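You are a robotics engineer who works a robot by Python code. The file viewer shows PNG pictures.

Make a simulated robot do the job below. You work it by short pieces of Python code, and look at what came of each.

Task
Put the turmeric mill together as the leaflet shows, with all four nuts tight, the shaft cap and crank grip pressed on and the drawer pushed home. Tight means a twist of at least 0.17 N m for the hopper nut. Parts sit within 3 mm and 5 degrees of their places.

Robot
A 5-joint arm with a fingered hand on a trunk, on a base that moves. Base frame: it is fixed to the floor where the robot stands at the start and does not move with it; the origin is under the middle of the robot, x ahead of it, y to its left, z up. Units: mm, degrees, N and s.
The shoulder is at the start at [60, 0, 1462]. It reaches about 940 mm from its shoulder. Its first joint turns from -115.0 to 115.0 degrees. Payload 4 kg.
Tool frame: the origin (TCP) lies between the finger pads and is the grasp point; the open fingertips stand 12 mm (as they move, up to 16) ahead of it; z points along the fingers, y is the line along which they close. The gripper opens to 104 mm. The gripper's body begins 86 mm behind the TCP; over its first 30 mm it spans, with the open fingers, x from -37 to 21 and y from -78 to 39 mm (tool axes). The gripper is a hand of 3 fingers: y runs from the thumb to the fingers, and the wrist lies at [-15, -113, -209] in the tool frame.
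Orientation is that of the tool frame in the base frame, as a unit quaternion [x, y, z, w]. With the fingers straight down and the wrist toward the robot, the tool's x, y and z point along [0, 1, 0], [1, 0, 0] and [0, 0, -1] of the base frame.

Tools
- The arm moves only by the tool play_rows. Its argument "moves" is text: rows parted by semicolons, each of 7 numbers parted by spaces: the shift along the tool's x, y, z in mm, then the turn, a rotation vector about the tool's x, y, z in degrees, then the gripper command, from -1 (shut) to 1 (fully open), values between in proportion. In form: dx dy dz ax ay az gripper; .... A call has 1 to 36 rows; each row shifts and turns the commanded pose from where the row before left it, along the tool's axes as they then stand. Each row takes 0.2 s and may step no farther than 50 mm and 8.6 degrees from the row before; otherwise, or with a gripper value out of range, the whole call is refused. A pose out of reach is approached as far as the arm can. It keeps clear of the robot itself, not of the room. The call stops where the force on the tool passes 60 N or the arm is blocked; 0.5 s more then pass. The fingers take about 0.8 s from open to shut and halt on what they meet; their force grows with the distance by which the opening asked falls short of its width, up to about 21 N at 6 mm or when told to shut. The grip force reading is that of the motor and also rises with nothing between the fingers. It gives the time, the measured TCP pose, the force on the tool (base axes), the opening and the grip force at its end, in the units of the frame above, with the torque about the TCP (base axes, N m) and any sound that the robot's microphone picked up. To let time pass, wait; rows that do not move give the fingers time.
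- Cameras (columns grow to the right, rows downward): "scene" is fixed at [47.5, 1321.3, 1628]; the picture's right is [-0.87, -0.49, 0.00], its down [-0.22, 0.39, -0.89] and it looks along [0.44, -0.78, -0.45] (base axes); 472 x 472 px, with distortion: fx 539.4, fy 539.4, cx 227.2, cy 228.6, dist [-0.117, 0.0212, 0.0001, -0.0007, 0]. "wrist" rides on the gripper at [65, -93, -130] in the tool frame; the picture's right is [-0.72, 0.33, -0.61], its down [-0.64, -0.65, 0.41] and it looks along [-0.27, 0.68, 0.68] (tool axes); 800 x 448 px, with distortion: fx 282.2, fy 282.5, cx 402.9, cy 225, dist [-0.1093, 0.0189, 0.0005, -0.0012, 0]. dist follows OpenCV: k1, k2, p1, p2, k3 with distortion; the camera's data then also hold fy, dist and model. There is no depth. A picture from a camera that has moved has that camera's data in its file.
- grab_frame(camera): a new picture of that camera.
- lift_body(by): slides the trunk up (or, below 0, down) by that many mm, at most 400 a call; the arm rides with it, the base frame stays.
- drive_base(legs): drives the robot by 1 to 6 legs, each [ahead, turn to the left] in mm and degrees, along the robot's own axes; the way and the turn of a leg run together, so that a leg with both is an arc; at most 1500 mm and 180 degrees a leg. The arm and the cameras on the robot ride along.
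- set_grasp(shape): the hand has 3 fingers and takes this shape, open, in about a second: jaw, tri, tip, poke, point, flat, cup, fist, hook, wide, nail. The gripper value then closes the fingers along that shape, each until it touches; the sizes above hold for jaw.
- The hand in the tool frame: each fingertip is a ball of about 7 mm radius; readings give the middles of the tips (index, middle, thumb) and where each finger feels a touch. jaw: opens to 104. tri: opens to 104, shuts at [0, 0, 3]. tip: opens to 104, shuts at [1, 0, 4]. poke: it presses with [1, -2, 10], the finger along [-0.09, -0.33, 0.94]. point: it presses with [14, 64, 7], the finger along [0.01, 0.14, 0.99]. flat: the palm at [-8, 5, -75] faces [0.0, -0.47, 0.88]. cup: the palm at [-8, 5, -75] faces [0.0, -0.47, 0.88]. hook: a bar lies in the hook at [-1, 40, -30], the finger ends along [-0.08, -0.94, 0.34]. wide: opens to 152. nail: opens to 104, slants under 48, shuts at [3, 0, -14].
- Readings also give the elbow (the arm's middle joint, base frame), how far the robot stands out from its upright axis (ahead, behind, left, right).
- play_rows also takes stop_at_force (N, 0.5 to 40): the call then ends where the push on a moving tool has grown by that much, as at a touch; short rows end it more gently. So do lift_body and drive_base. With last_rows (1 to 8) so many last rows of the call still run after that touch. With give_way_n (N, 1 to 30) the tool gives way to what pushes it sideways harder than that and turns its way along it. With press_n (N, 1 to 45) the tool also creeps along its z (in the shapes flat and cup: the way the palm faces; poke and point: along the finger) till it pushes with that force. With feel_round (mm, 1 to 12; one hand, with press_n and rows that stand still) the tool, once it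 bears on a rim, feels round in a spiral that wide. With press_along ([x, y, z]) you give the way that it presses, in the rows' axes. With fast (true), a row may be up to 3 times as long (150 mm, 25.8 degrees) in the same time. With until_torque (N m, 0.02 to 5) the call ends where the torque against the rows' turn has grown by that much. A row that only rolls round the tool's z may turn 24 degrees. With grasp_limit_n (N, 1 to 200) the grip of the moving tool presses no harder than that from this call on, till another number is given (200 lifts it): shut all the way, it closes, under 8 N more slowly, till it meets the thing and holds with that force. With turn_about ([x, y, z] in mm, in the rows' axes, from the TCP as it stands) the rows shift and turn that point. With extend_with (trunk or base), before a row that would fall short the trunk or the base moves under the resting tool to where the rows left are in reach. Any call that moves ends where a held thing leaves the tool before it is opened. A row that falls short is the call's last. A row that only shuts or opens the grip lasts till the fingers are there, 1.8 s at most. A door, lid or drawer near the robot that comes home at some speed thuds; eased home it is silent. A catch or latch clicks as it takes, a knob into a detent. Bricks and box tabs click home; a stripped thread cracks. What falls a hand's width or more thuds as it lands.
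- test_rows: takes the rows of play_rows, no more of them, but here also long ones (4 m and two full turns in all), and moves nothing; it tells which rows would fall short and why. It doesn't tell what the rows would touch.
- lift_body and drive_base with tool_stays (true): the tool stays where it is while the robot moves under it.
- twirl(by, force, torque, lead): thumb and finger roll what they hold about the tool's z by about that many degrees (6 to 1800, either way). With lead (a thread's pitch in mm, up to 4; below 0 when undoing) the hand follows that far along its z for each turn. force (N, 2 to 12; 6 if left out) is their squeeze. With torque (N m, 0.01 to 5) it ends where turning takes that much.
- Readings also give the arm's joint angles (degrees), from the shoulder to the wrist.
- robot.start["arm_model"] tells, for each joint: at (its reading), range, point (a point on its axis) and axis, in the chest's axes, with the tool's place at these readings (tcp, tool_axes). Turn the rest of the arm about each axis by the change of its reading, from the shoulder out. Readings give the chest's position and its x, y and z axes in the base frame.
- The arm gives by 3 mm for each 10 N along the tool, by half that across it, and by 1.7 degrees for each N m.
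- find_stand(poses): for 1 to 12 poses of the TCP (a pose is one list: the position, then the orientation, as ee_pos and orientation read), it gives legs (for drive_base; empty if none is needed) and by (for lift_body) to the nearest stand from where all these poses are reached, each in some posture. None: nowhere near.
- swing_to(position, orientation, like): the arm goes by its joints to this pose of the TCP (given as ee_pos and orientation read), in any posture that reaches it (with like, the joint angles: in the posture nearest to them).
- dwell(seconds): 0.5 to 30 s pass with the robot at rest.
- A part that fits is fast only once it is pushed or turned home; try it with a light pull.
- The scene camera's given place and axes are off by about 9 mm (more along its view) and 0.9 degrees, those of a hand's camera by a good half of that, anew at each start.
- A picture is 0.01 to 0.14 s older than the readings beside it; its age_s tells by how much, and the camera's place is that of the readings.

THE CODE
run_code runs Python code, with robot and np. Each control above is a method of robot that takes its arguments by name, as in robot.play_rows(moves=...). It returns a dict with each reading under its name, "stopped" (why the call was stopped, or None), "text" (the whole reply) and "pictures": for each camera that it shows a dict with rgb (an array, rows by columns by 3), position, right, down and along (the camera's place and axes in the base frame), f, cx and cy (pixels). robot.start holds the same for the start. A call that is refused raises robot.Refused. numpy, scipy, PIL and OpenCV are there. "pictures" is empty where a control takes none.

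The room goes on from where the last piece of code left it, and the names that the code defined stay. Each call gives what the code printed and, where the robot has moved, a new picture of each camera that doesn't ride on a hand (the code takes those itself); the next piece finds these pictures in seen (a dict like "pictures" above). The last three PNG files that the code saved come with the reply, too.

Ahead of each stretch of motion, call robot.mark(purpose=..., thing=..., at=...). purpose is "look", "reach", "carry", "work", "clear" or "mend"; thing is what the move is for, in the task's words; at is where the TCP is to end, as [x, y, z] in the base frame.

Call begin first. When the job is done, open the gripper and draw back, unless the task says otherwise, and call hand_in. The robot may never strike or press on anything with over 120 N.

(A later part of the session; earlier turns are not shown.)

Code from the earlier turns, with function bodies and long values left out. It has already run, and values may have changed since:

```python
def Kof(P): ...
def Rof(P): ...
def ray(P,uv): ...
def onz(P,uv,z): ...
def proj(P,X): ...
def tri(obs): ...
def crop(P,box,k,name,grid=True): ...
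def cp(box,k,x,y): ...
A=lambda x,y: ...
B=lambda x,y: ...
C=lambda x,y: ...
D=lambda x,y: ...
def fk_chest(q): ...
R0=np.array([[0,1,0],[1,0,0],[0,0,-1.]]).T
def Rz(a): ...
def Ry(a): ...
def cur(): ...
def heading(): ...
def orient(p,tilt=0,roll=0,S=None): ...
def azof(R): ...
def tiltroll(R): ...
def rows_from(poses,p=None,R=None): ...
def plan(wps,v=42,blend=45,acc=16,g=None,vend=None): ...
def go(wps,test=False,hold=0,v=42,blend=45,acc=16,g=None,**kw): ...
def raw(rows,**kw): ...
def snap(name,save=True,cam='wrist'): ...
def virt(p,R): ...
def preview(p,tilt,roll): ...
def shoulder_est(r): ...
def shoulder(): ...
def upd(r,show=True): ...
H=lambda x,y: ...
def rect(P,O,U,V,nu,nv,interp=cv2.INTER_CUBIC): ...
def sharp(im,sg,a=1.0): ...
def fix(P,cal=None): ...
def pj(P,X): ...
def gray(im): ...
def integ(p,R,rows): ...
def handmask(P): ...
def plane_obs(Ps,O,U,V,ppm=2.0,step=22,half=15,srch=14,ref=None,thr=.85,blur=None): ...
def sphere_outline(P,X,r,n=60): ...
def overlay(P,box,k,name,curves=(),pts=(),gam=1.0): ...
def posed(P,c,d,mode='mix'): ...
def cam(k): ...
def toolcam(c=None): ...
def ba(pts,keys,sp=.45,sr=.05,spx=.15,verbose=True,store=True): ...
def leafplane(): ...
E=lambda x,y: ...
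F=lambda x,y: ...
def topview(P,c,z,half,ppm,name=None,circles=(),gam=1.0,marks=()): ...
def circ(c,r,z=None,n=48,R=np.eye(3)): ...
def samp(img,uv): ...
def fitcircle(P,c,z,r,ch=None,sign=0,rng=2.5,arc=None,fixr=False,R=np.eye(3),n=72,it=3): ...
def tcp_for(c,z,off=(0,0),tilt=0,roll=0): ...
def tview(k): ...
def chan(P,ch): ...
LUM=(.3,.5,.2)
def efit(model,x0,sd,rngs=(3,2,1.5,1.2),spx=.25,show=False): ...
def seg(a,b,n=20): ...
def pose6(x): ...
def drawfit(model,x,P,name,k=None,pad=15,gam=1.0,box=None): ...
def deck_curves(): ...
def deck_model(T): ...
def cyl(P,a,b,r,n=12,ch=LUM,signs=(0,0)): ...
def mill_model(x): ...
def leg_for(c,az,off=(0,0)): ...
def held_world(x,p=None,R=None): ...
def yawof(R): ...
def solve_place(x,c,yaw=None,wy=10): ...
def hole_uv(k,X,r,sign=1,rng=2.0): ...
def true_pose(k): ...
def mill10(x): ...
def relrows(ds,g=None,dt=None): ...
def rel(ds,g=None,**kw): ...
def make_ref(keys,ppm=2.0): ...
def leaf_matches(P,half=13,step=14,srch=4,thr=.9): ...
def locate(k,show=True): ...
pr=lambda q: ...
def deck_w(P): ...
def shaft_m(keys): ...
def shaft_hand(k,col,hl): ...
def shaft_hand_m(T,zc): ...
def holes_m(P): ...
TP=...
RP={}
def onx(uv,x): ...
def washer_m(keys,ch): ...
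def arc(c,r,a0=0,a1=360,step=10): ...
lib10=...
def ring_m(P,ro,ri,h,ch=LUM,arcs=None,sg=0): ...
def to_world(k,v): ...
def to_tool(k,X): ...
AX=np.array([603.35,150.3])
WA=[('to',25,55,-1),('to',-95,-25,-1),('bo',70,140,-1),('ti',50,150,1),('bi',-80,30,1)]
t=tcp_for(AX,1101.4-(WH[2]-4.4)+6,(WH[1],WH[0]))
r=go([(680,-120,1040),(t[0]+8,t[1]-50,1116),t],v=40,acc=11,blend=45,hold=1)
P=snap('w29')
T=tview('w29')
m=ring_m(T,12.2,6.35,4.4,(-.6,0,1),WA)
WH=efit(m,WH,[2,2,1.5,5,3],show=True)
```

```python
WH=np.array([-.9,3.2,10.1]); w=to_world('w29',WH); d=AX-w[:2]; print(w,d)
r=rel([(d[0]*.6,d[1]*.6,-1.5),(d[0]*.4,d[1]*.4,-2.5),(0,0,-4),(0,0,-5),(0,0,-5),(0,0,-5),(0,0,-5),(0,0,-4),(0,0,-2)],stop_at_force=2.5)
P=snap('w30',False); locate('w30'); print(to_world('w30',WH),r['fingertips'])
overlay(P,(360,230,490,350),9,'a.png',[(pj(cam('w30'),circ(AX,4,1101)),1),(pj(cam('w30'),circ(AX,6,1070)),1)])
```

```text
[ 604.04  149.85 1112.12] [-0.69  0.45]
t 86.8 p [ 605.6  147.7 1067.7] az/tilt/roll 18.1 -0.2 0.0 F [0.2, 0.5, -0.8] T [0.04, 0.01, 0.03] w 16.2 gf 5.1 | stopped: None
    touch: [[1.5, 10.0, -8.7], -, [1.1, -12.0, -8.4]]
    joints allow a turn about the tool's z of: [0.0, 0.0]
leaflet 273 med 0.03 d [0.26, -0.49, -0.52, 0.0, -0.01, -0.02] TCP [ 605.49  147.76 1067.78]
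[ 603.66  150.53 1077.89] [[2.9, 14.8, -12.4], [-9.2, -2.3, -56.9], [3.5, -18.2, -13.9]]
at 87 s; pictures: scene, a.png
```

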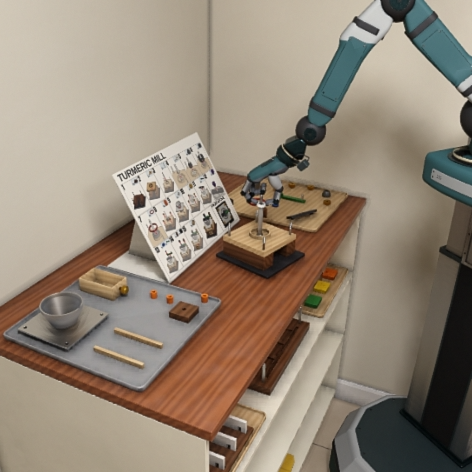

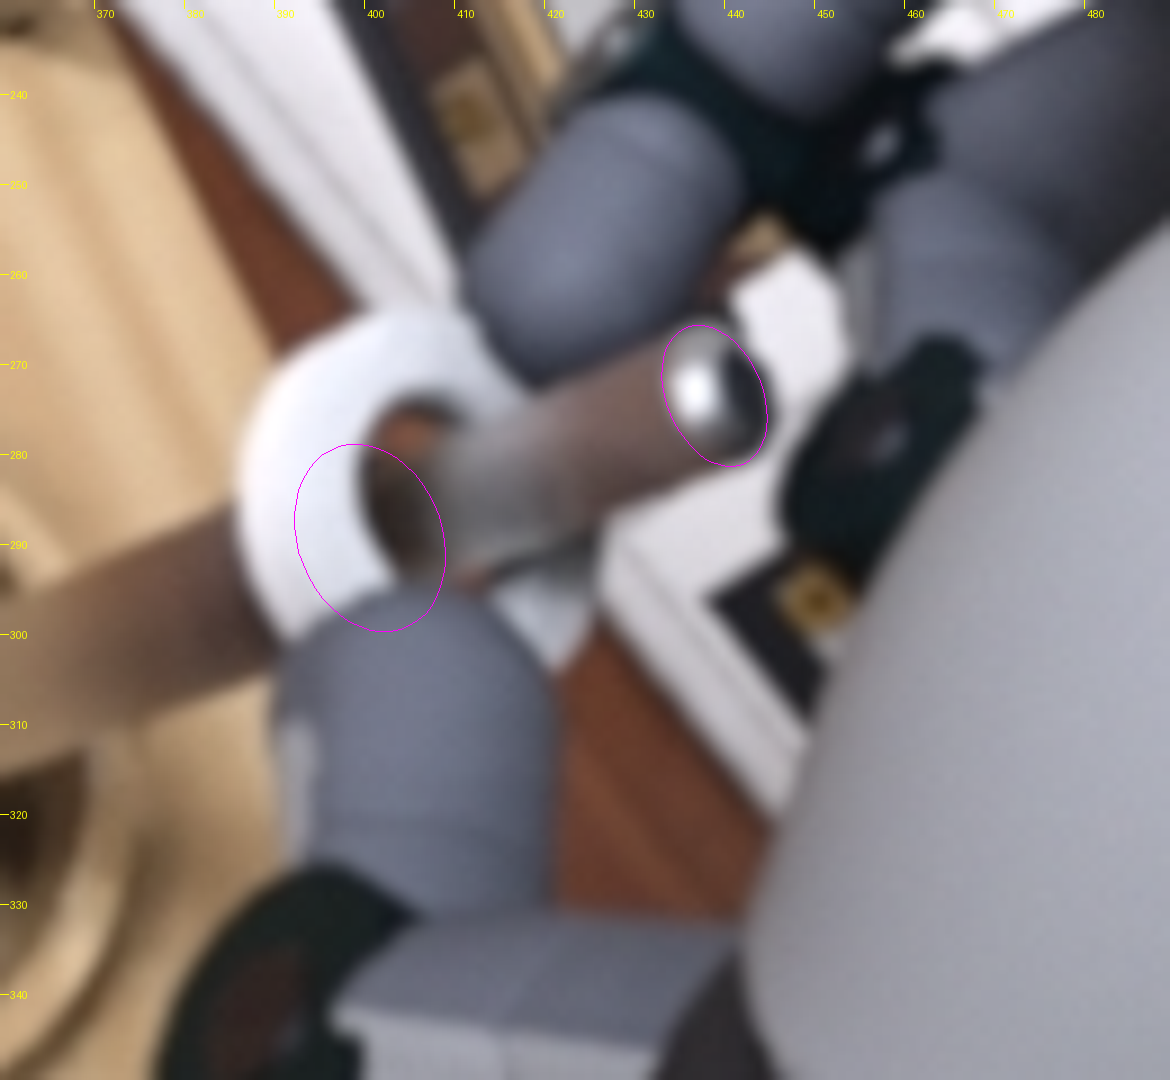

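```python
r=rel([(-.2,-.15,-1.5)]+[(0,0,-1.5)]*4+[(0,0,-3)]*8,stop_at_force=2.5)
P=snap('w31',False); locate('w31'); print(to_world('w31',WH),r['fingertips'])
overlay(P,(360,220,520,350),8,'a.png',[(pj(cam('w31'),circ(AX,4,1101)),1),(pj(cam('w31'),circ(AX,6,1070)),1)])
```

```text
t 89.8 p [ 606.3  146.6 1038.4] az/tilt/roll 17.9 -0.0 -0.3 F [0.0, 0.6, 0.0] T [0.03, -0.01, 0.01] w 16.2 gf 4.7 | stopped: None
    touch: [[1.6, 10.3, -9.8], -, [-0.6, -11.9, -8.5]]
    joints allow a turn about the tool's z of: [0.0, 0.0]
leaflet 258 med 0.03 d [-0.02, -0.07, -0.66, 0.02, 0.03, -0.05] TCP [ 606.03  147.09 1036.45]
[ 604.19  149.86 1046.55] [[2.9, 14.8, -12.4], [-9.2, -2.3, -56.9], [3.5, -18.2, -13.9]]
at 90 s; pictures: scene, a.png
```

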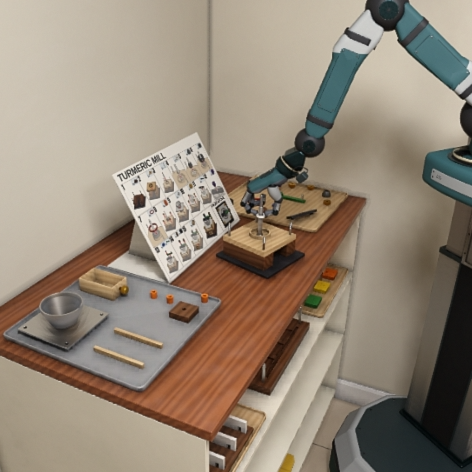

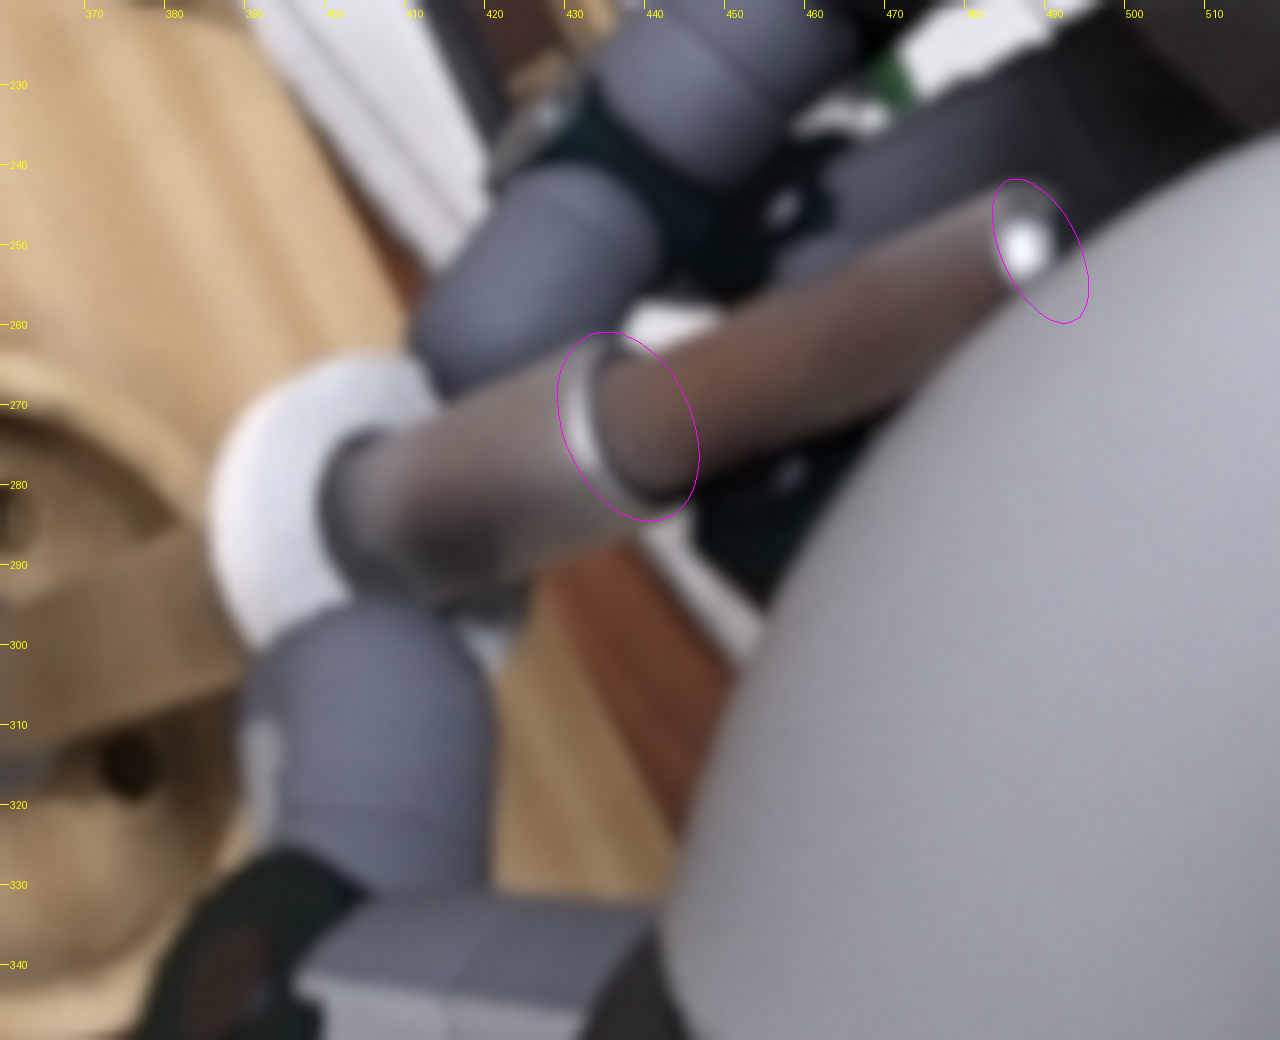

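```python
robot.mark(purpose='clear',thing='white washer',at=[605,148,1122])
r=rel([(0,0,0,0,0,-.45),(0,0,0,0,0,-.4),(0,0,4),(0,0,14),(0,0,24),(0,0,24),(0,0,14),(0,0,5)])
P=snap('w32'); locate('w32')
Pw=cam('w32'); overlay(P,(270,270,400,370),9,'a.png',[(pj(Pw,circ(AX,4,1101)),1),(pj(Pw,circ(AX,12.2,993)),0)])
```

```text
t 92.4 p [ 606.6  147.4 1122. ] az/tilt/roll 17.9 -0.0 -0.3 F [0.5, -0.4, -0.3] T [-0.02, 0.01, 0.04] w 30.3 gf 0.1 | stopped: None
    joints allow a turn about the tool's z of: [0.0, 0.0]
leaflet 305 med 0.05 d [-0.09, -0.19, 0.62, 0.12, 0.04, -0.02] TCP [ 606.37  147.21 1121.89]
at 92 s; pictures: scene, w32.png, a.png
```

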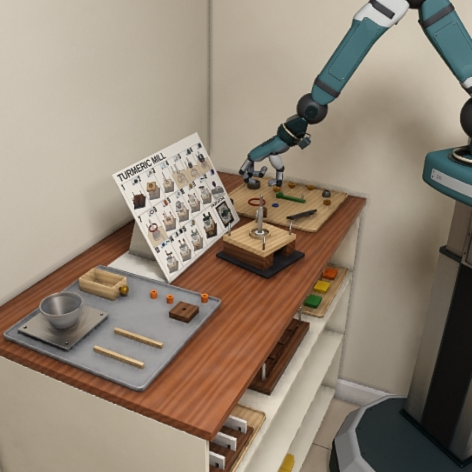

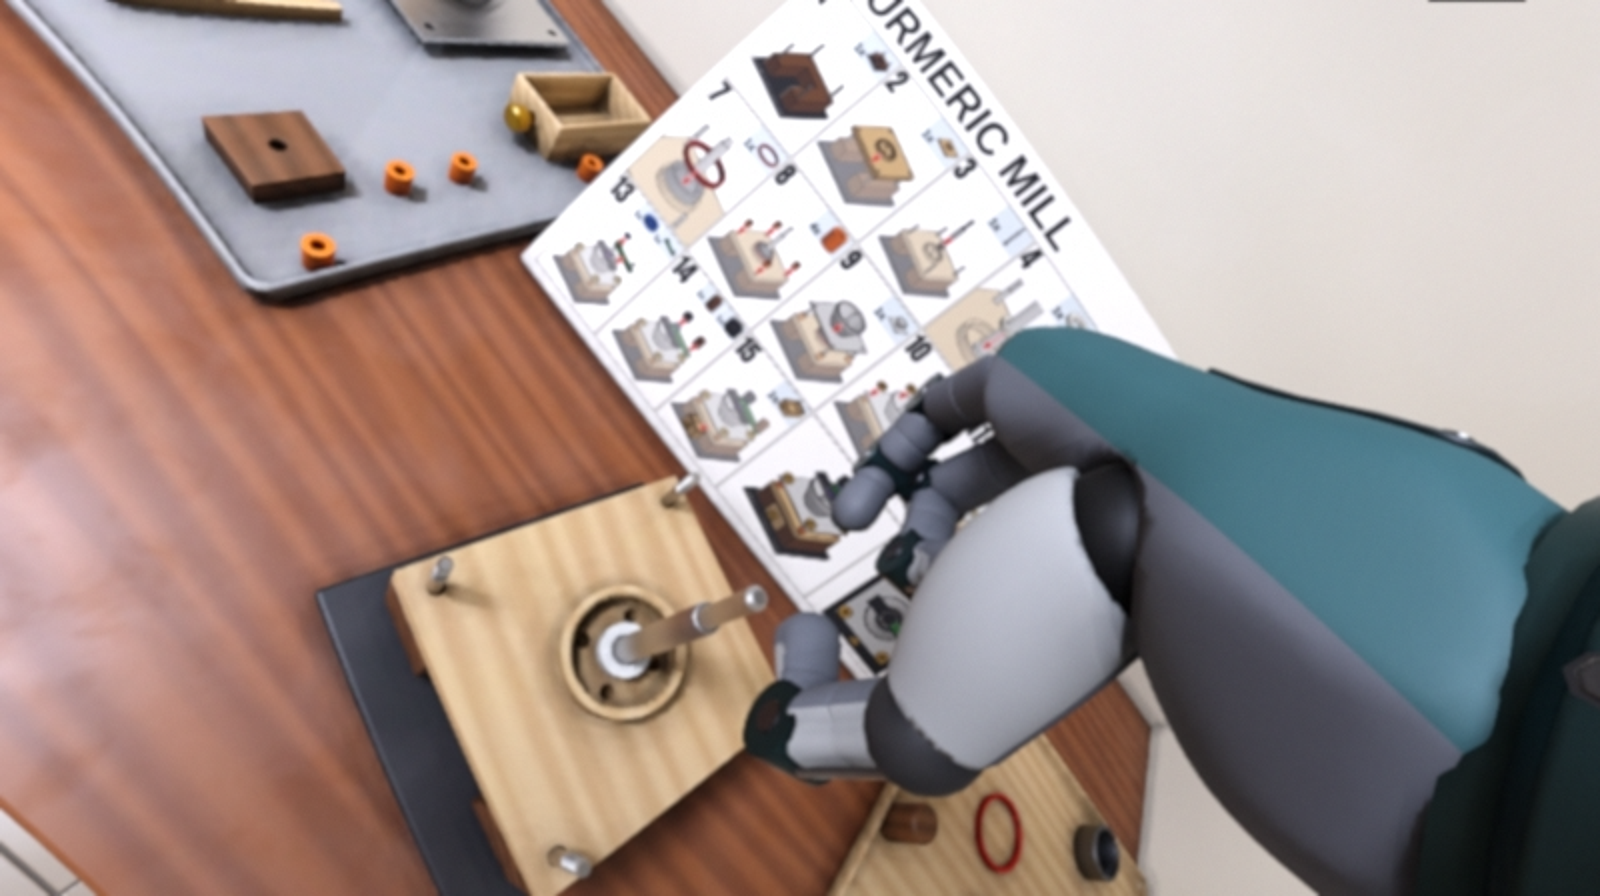

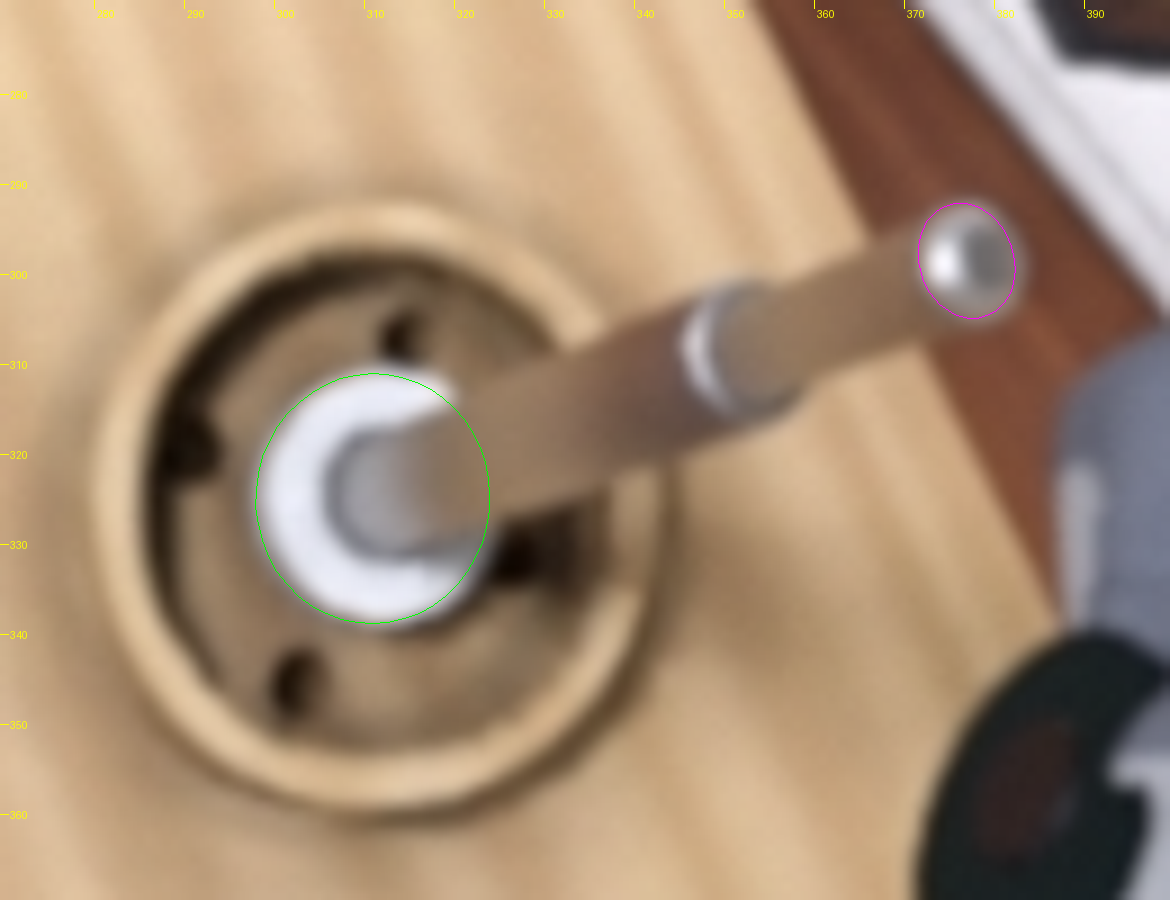

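```python
t=tcp_for((590,-349),962,(2.6,-.7))
robot.mark(purpose='reach',thing='cone burr',at=[t[0],t[1],921])
r=go([(600,60,1120),(t[0]-3,t[1]+25,1010,0,0,-.2),(t[0],t[1],962,0,0,-.2)],v=46,blend=50); print(r['fingertips'])
P=snap('w33'); crop(P,(330,260,420,340),10,'a.png')
```

```text
t 95.8 p [ 587.1 -352.8  960.8] az/tilt/roll -36.3 -0.2 -0.1 F [-0.1, 0.0, -0.2] T [0.0, 0.01, 0.01] w 40.0 gf 0.1 | stopped: None
    joints allow a turn about the tool's z of: [0.0, 0.0]
[[1.3, 27.7, -12.3], [-8.6, -4.1, -46.9], [0.3, -28.1, -14.7]]
at 96 s; pictures: scene, w33.png, a.png
```

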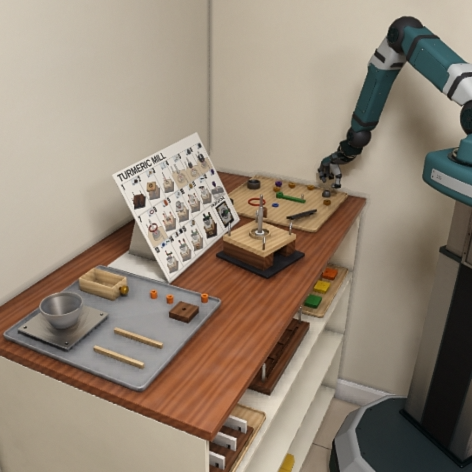

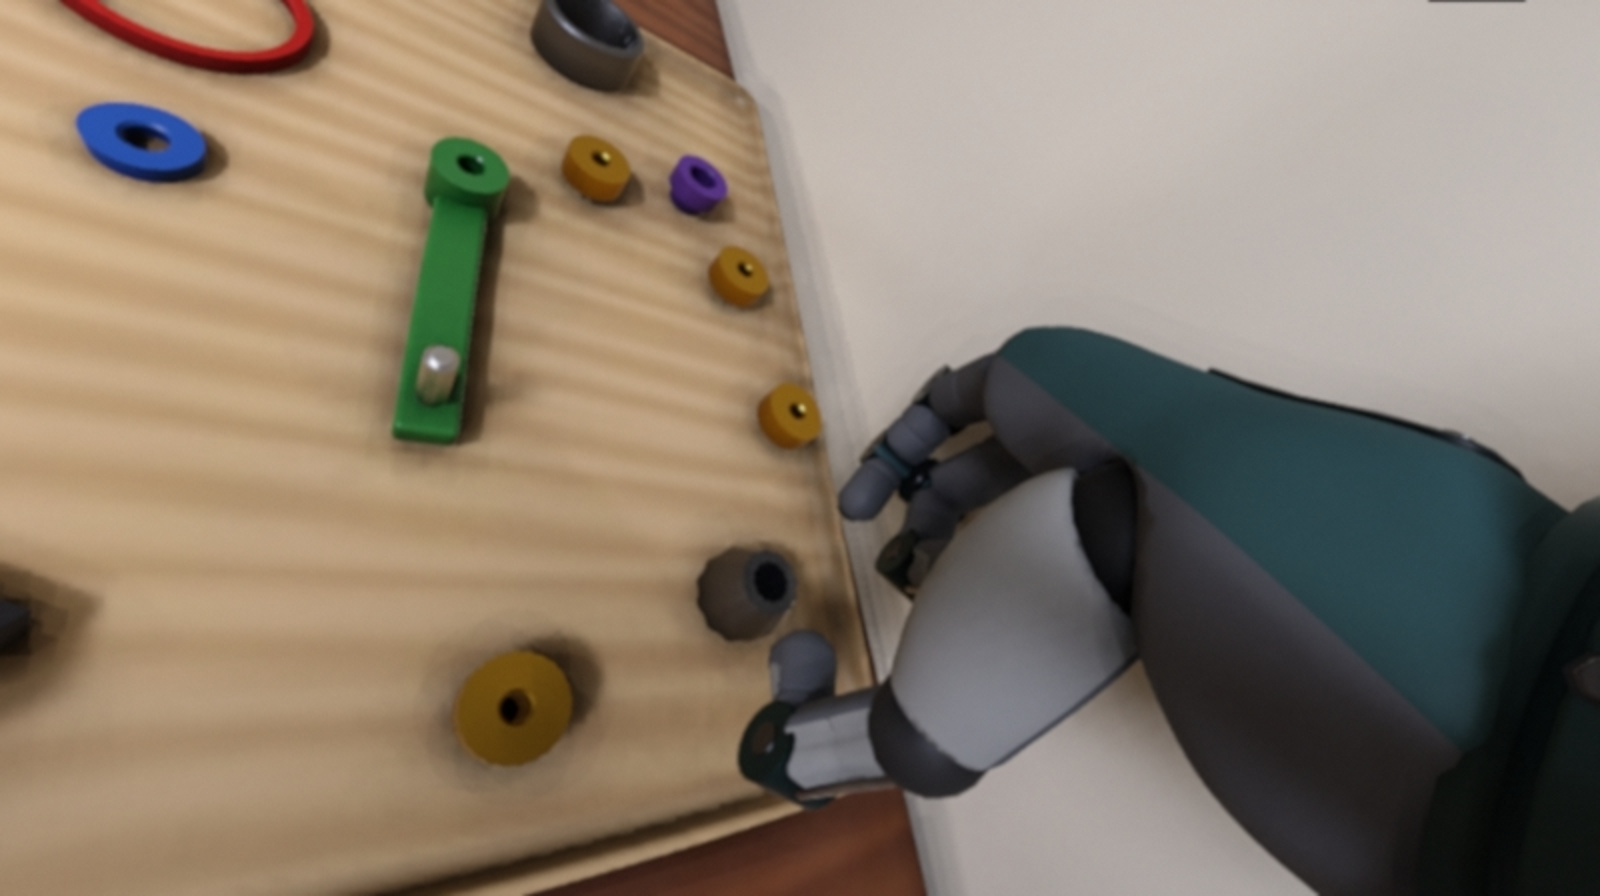

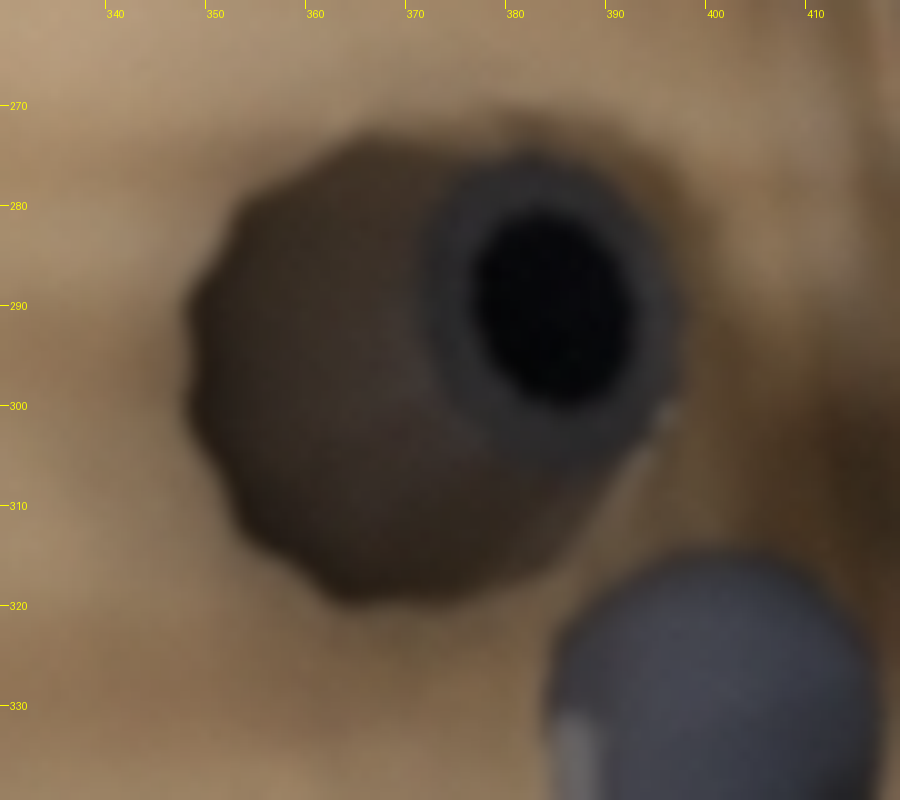

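```python
def hole_multi(keys,c,r,sign=1,ch=LUM,rngs=(2.5,2,1.5),sdz=4,arcs=(0,360)):
    m=lambda x:[(cam(k),arc(x[:3],x[3],*arcs,15),sign,ch) for k in keys]
    return efit(m,[*c,r],[4,4,sdz,1],rngs=rngs,show=True)
c,e=tri([(cam('w33'),(384.7,290.3)),(cam('w21'),H(737,698)),(cam('w1'),H(1096,860))]);print(c,e)
CN=hole_multi(['w33','w21','w1'],c,6.4)
P=cam('w33'); fb=fitcircle(P,CN,926.3,15.5,sign=1,arc=[(30,190)],rng=3); print(fb,fitcircle(P,CN,CN[2],10,sign=1,arc=[(-120,0)]))
for k,uv in {'n1':H(602,157),'n2':H(746,268),'n3':H(799,410),'n4':H(516,707),'purple':H(703,177),'hub':H(471,163),'pin':H(440,358),'blue':H(143,137)}.items():
    TP[k]['w33']=uv; RP[k],e=tri([(cam(c),u) for c,u in TP[k].items() if c in('w21','w33','w2','w1')]); print(k,RP[k],e)
overlay(P,(330,260,420,340),10,'a.png',[pj(P,circ(CN,CN[3])),pj(P,circ(CN,fb[2],926.3)),(pj(P,circ(CN,fb[2],932)),1),(pj(P,circ(CN,10)),1)],gam=.6)
crop(P,(215,310,305,395),10,'b.png'); crop(P,(270,55,420,235),6,'c.png')
```

```text
[ 591.64 -354.42  940.61] [1.0, 0.3, 1.3]
fit [590.94, -349.67, 946.81, 5.99] sd [0.07, 0.17, 0.21, 0.04] med 0.22 n 74/75
[ 591.32 -350.12   14.91    0.27   32.  ] [ 590.8  -349.53   10.03    0.17   23.  ]
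n1 [ 757.59 -299.01  939.69] [0.4, 0.5, 0.7]
n2 [ 726.19 -362.83  939.05] [0.4, 1.4, 1.2]
n3 [ 661.37 -381.57  936.15] [0.4, 1.3, 1.6]
n4 [ 563.29 -279.19  938.02] [0.4, 0.6, 0.4]
purple [ 770.6  -344.04  941.95] [1.0, 1.4, 0.5]
hub [ 727.69 -255.09  940.42] [0.5, 0.3, 0.3]
pin [ 643.04 -255.61  950.95] [0.5, 1.5, 1.4]
blue [ 706.43 -179.79  931.27] [0.4, 0.4]
at 96 s; pictures: a.png, b.png, c.png
```

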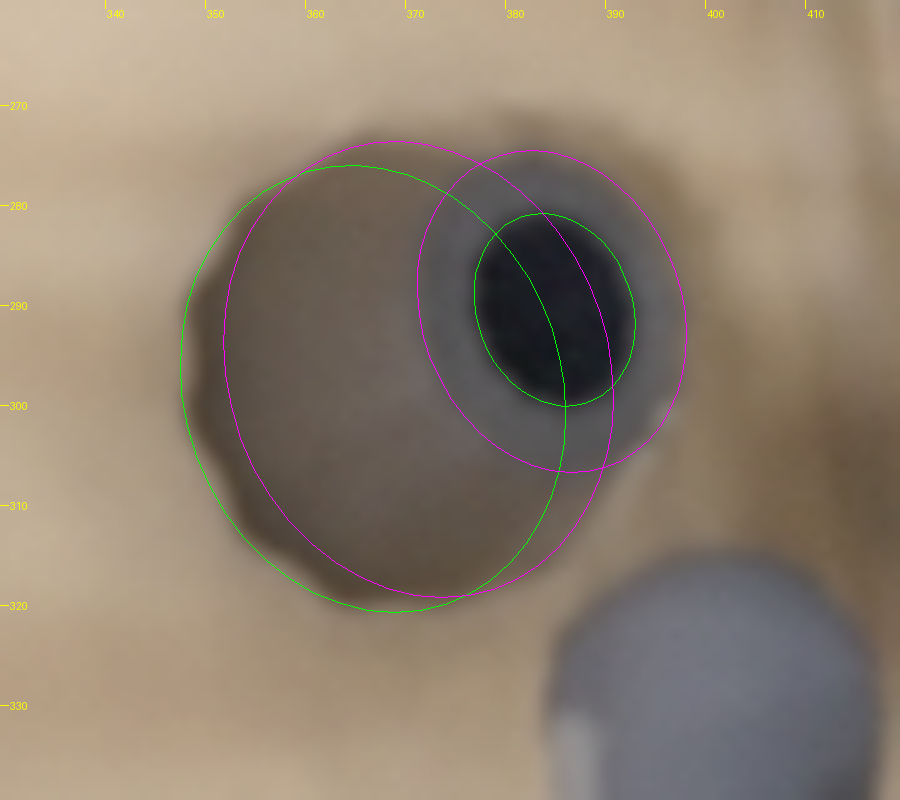

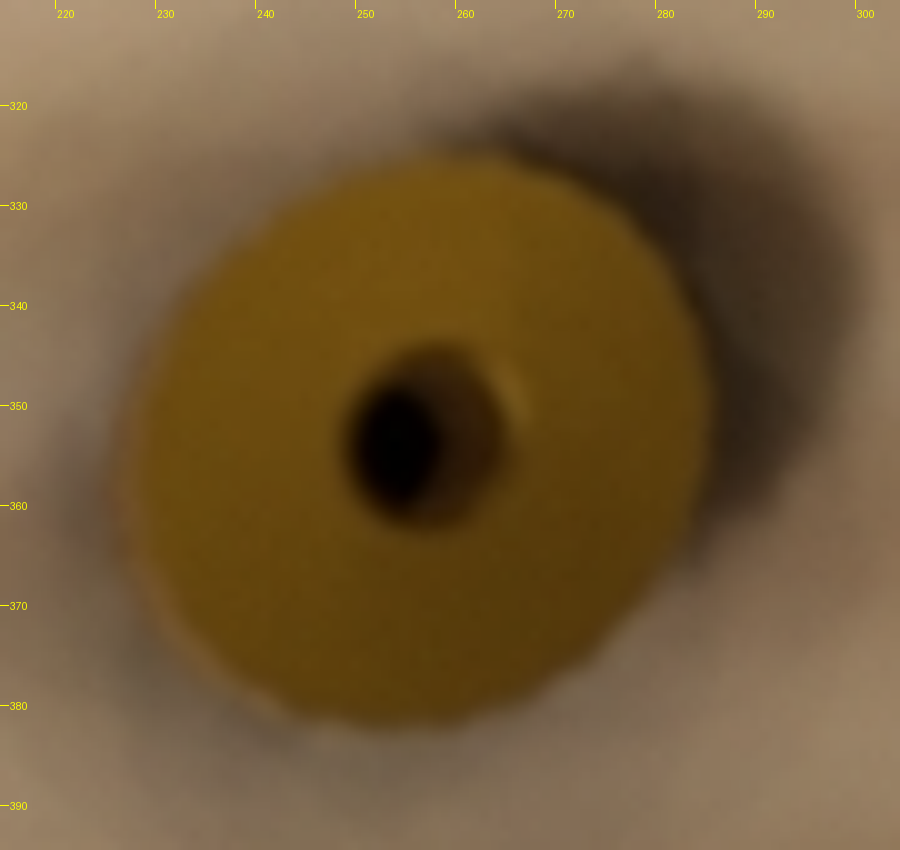

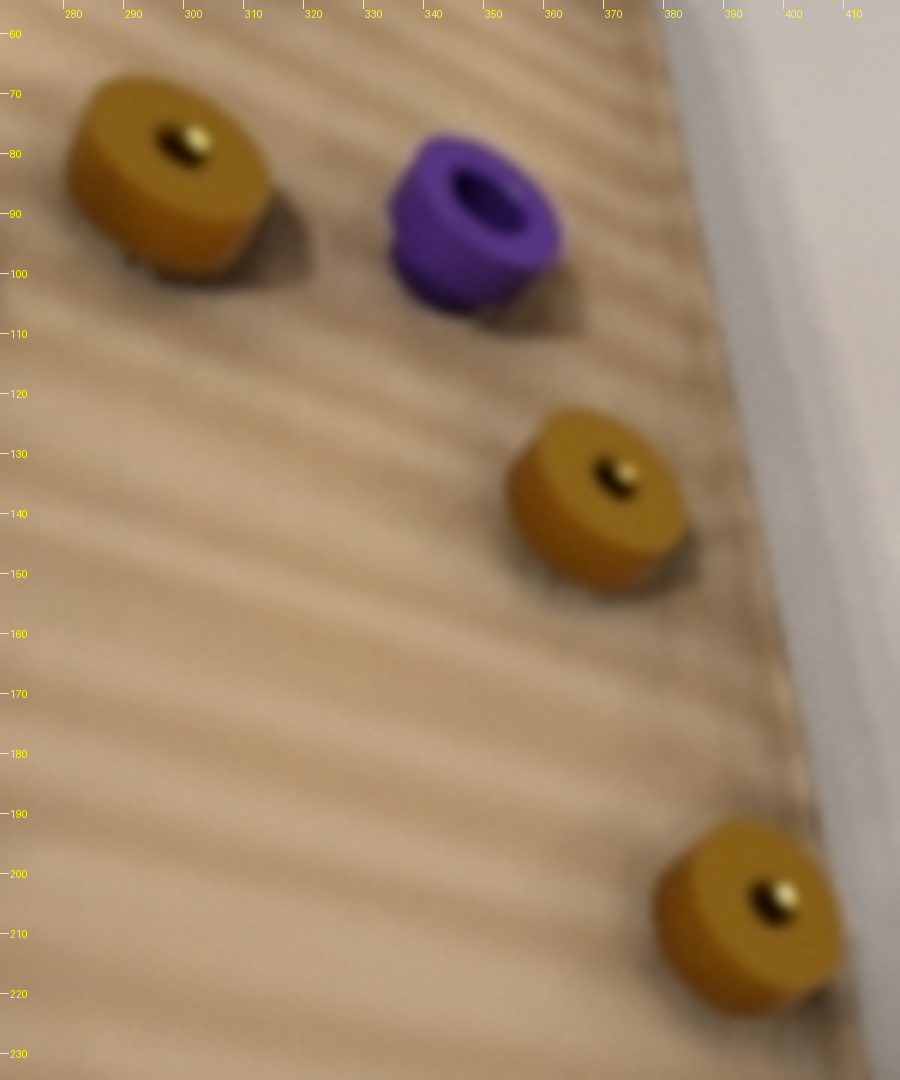

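```python
CNc=np.array([591.05,-349.85]); p,R=true_pose('w33'); t=tcp_for(CNc,920.3,(2.2,-.8)); d=t-p; print(d)
r=rel([(d[0]*.5,d[1]*.5,-5,.1,0),(d[0]*.5,d[1]*.5,-10,.1,0),(0,0,-11),(0,0,-8),(0,0,d[2]+34+2),(0,0,-2)])
r=raw([[0,0,0,0,0,0,-1]]*2,grasp_limit_n=9); print(r['fingertips'])
P=snap('w34',False); crop(P,(360,230,480,350),9,'a.png',True)
```

```text
[  3.51  -0.02 -40.38]
t 97.4 p [ 589.7 -351.8  921.2] az/tilt/roll -36.1 0.3 -0.0 F [0.6, -0.5, 0.7] T [-0.01, -0.01, 0.01] w 40.0 gf 0.0 | stopped: None
    touch: [-, [-9.1, 4.2, -23.8], -]
    joints allow a turn about the tool's z of: [0.0, 0.0]
t 99.1 p [ 589.2 -351.3  921.7] az/tilt/roll -36.1 0.3 -0.0 F [-1.6, 1.6, 2.5] T [0.02, -0.03, 0.01] w 22.8 gf 9.1 | stopped: None
    mean force: [0.02, 0.18, 1.28]
    touch: [[-0.1, 12.8, -9.9], -, [-0.7, -15.6, -8.2]]
    joints allow a turn about the tool's z of: [0.0, 0.0]
[[2.0, 18.0, -12.9], [-8.6, -3.7, -53.8], [1.6, -21.2, -15.2]]
at 99 s; pictures: scene, a.png
```

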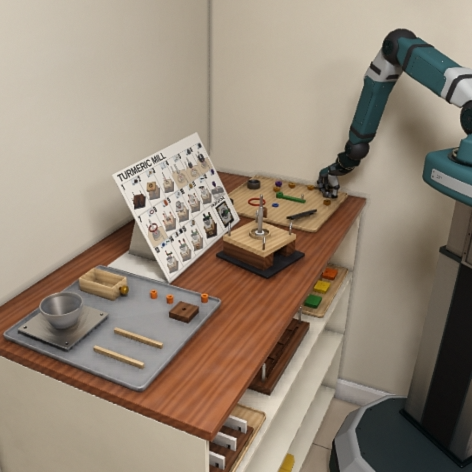

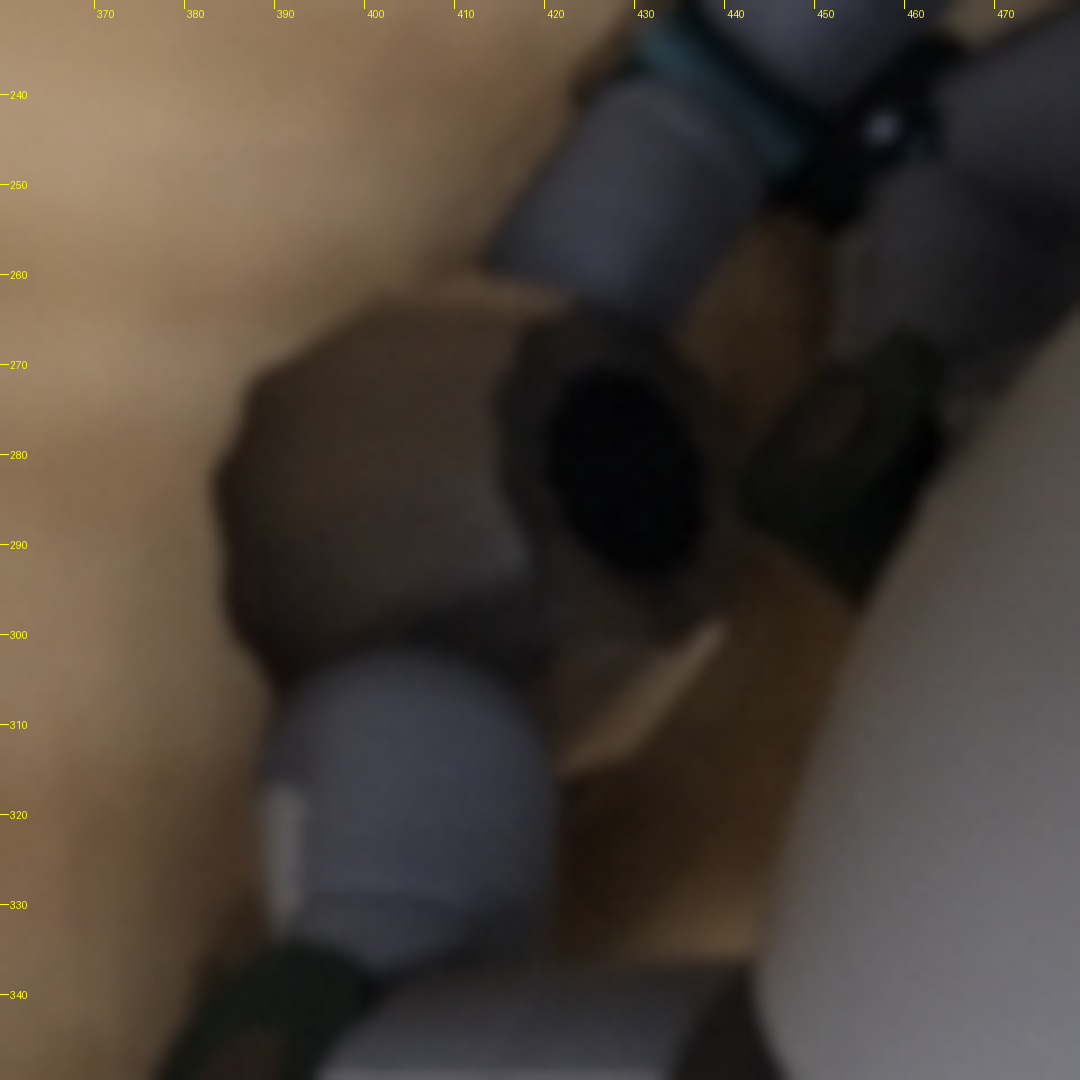

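```python
def cone_m(T):
    def m(x):
        t,R=pose6([*x[:5],0]); f=lambda X:X@R.T+t
        return [(T,f(arc((0,0,0),6.05,0,360,15)),1,LUM),(T,f(arc((0,0,-20.2),14.75,55,150,5)),1,LUM),(T,f(arc((0,0,0),10,70,190,10)),0,(1,0,-.9))]
    return m
T=tview('w34'); CH=efit(cone_m(T),[-.8,2,25,0,0],[3,3,.7,5,2],rngs=(4,3,2,1.5),show=True); print(to_tool('w34',[*CNc,946.5]))
robot.mark(purpose='carry',thing='cone burr',at=[605,148,1040])
r=rel([(0,0,3),(0,0,8),(0,1,10),(0,2,10),(0,2,8)]); print(r['fingertips'])
P=snap('w35',False); T=tview('w35'); CH=efit(cone_m(T),CH,[3,3,.7,5,2],rngs=(4,3,2,1.5),show=True); drawfit(cone_m(T),CH,T,'a.png',gam=.6,pad=25)
```

```text
fit [-2.7, 1.42, 25.04, -0.24, -0.5] sd [0.27, 0.21, 0.35, 0.33, 0.43] med 0.20 n 58/58
[ 0.94  1.85 24.88]
t 100.5 p [ 591.1 -346.9  960.9] az/tilt/roll -35.5 0.2 -0.2 F [0.1, -0.8, -0.8] T [-0.01, 0.0, 0.02] w 22.0 gf 8.7 | stopped: None
    touch: [[0.8, 13.0, -10.0], -, [-1.0, -14.9, -8.0]]
    joints allow a turn about the tool's z of: [0.0, 0.0]
[[2.0, 18.0, -12.9], [-8.8, -2.8, -58.6], [2.3, -20.8, -14.2]]
fit [-2.37, 1.79, 24.32, -2.18, -0.67] sd [0.35, 0.26, 0.46, 0.37, 0.47] med 0.18 n 55/58
at 101 s; pictures: scene, a.png
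```

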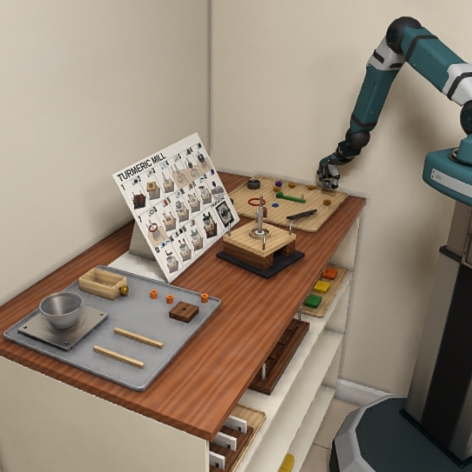

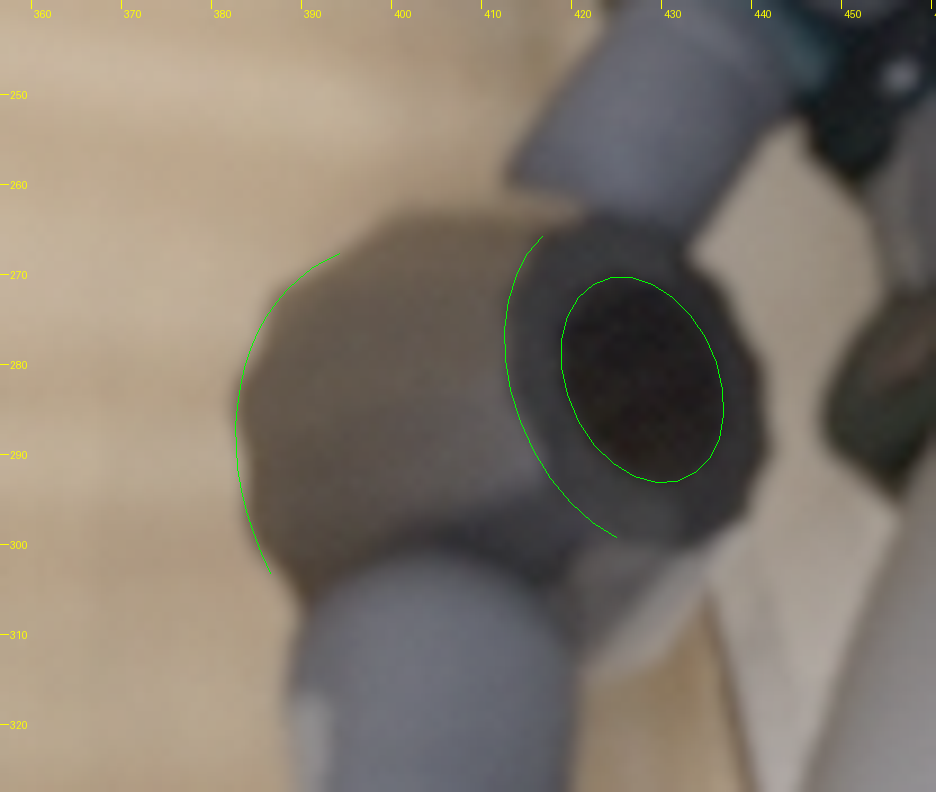

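```python
def bottom(x,h):
    t,R=pose6([*x[:5],0]); return t+R@np.array([0,0,-h])
b=bottom(CH,20.2); t=tcp_for(AX,1101.4-b[2]+6,(b[1],b[0])); print(b,t)
r=go([(595,-290,1060),(t[0],t[1]-60,1116),t],v=40,acc=10,blend=45,hold=1); print(r['fingertips'])
P=snap('w36',False); locate('w36'); T=tview('w36'); CH=efit(cone_m(T),CH,[3,3,.7,5,2],rngs=(3,2,1.5),show=True)
print(to_world('w36',CH),to_world('w36',bottom(CH,20.2)))
overlay(P,(340,240,470,350),9,'a.png',[pj(T,X) for _,X,_,_ in cone_m(T)(CH)]+[(pj(cam('w36'),circ(AX,4,1101)),1),(pj(cam('w36'),circ(AX,6,1070)),1)],gam=.7)
```

```text
[-2.14  1.03  4.13] [ 605.7   149.99 1103.27]
t 104.8 p [ 607.6  149.6 1104.3] az/tilt/roll 18.0 -0.2 0.0 F [0.4, -0.4, -1.5] T [0.02, -0.02, 0.02] w 21.9 gf 8.8 | stopped: None
    touch: [[-0.4, 13.6, -10.5], -, [-0.9, -15.3, -8.0]]
    joints allow a turn about the tool's z of: [0.0, 0.0]
[[2.0, 18.0, -12.9], [-8.8, -2.8, -58.6], [2.3, -20.8, -14.2]]
leaflet 283 med 0.03 d [-0.86, -0.64, -0.23, -0.01, 0.06, -0.01] TCP [ 606.24  149.71 1103.6 ]
fit [-2.39, 2.03, 24.42, -2.88, 0.2] sd [0.31, 0.23, 0.41, 0.33, 0.41] med 0.14 n 55/58
[ 603.41  150.87 1128.03] [ 603.6   149.92 1107.85]
at 105 s; pictures: scene, a.png
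```

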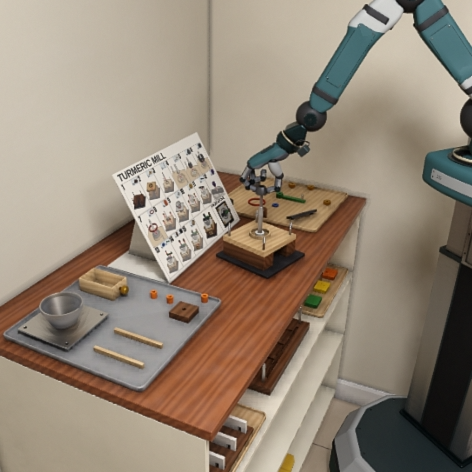

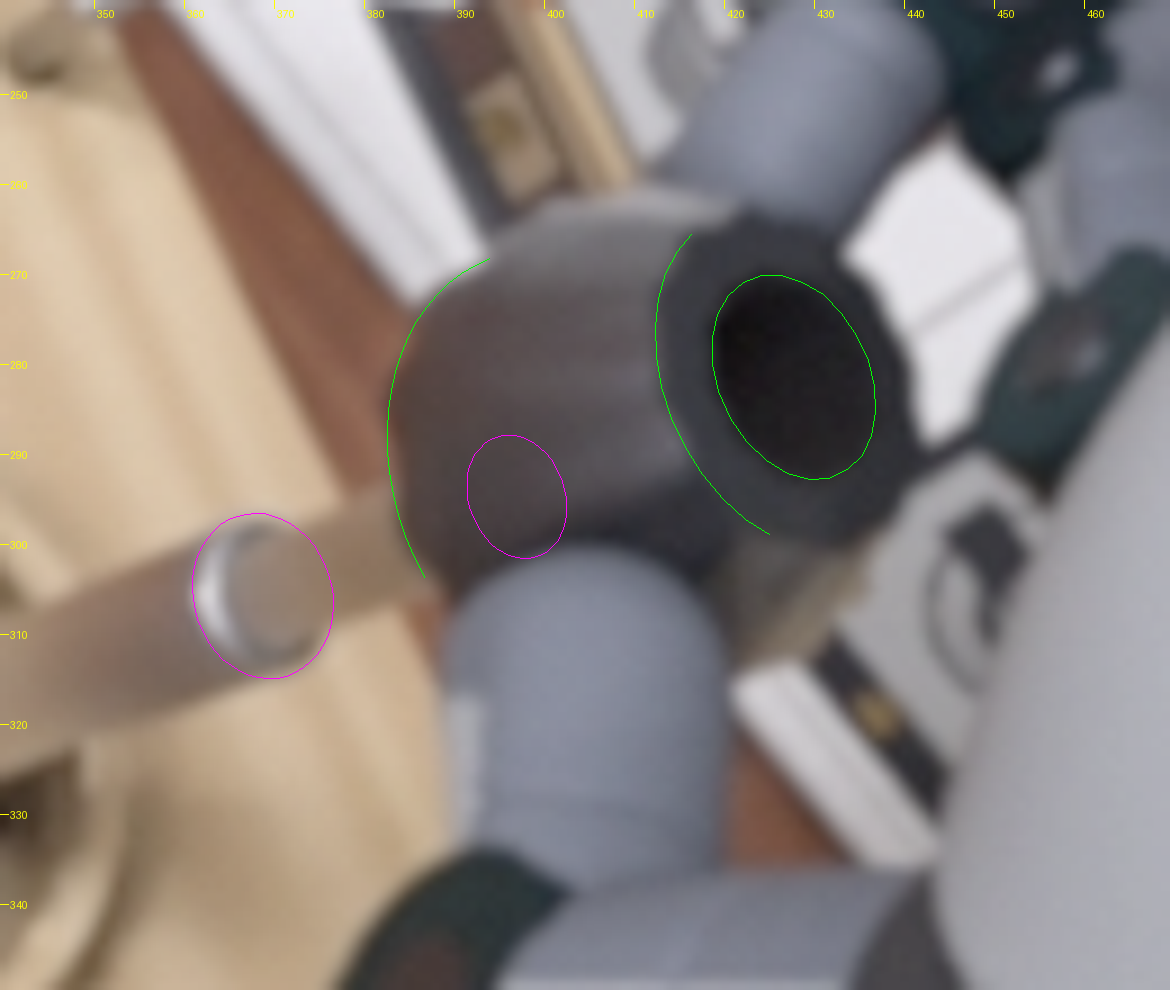

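```python
lib11=r'''
def correction(k,xb,target,frac=1.0):
    """shift (dx,dy,dz,dtilt,droll) that brings the held thing's point xb[:3] (tilts xb[3:5]) to target, level"""
    p,R=true_pose(k); t0,r0=tiltroll(R); x=np.array([*xb[:5],0.]); x[3:5]*=frac
    v,e=solve_place(x,np.array(target,float)); return np.array([*(v[:3]-p),v[3]-t0,v[4]-r0])
def split(d,fr): return [tuple(np.array(d)*f) for f in fr]
'''
exec(lib11); open('lib11.py','w').write(lib11)
xb=np.array([*bottom(CH,20.2),-2.5,-.2]); d=correction('w36',xb,[*AX,1103.5]); print(d)
r=rel(split(d,(.5,.5))+[(0,0,-3)]+[(0,0,-5)]*5+[(0,0,-3)]+[(0,0,-1.5)]*4+[(0,0,-3)]*2+[(0,0,-4)]*4,stop_at_force=3)
P=snap('w37',False); locate('w37'); print(to_world('w37',CH),r['fingertips'])
overlay(P,(360,220,520,350),8,'a.png',[(pj(cam('w37'),circ(AX,4,1101)),1),(pj(cam('w37'),circ(AX,6,1070)),1)],gam=.7)
```

```text
[-0.31  0.4  -4.39  0.01  3.95]
t 109.0 p [ 607.   150.  1039.8] az/tilt/roll 17.8 0.2 4.3 F [0.7, -0.4, -0.5] T [-0.01, 0.04, 0.0] w 22.0 gf 9.0 | stopped: None
    touch: [[0.3, 13.1, -8.7], -, [-0.6, -15.5, -9.0]]
    joints allow a turn about the tool's z of: [0.0, 0.0]
leaflet 263 med 0.03 d [0.15, 0.44, 0.47, -0.01, -0.0, 0.11] TCP [ 606.86  150.58 1039.51]
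[ 604.24  150.84 1063.99] [[2.0, 18.0, -12.9], [-8.8, -2.8, -58.6], [2.3, -20.8, -14.2]]
at 109 s; pictures: scene, a.png
```

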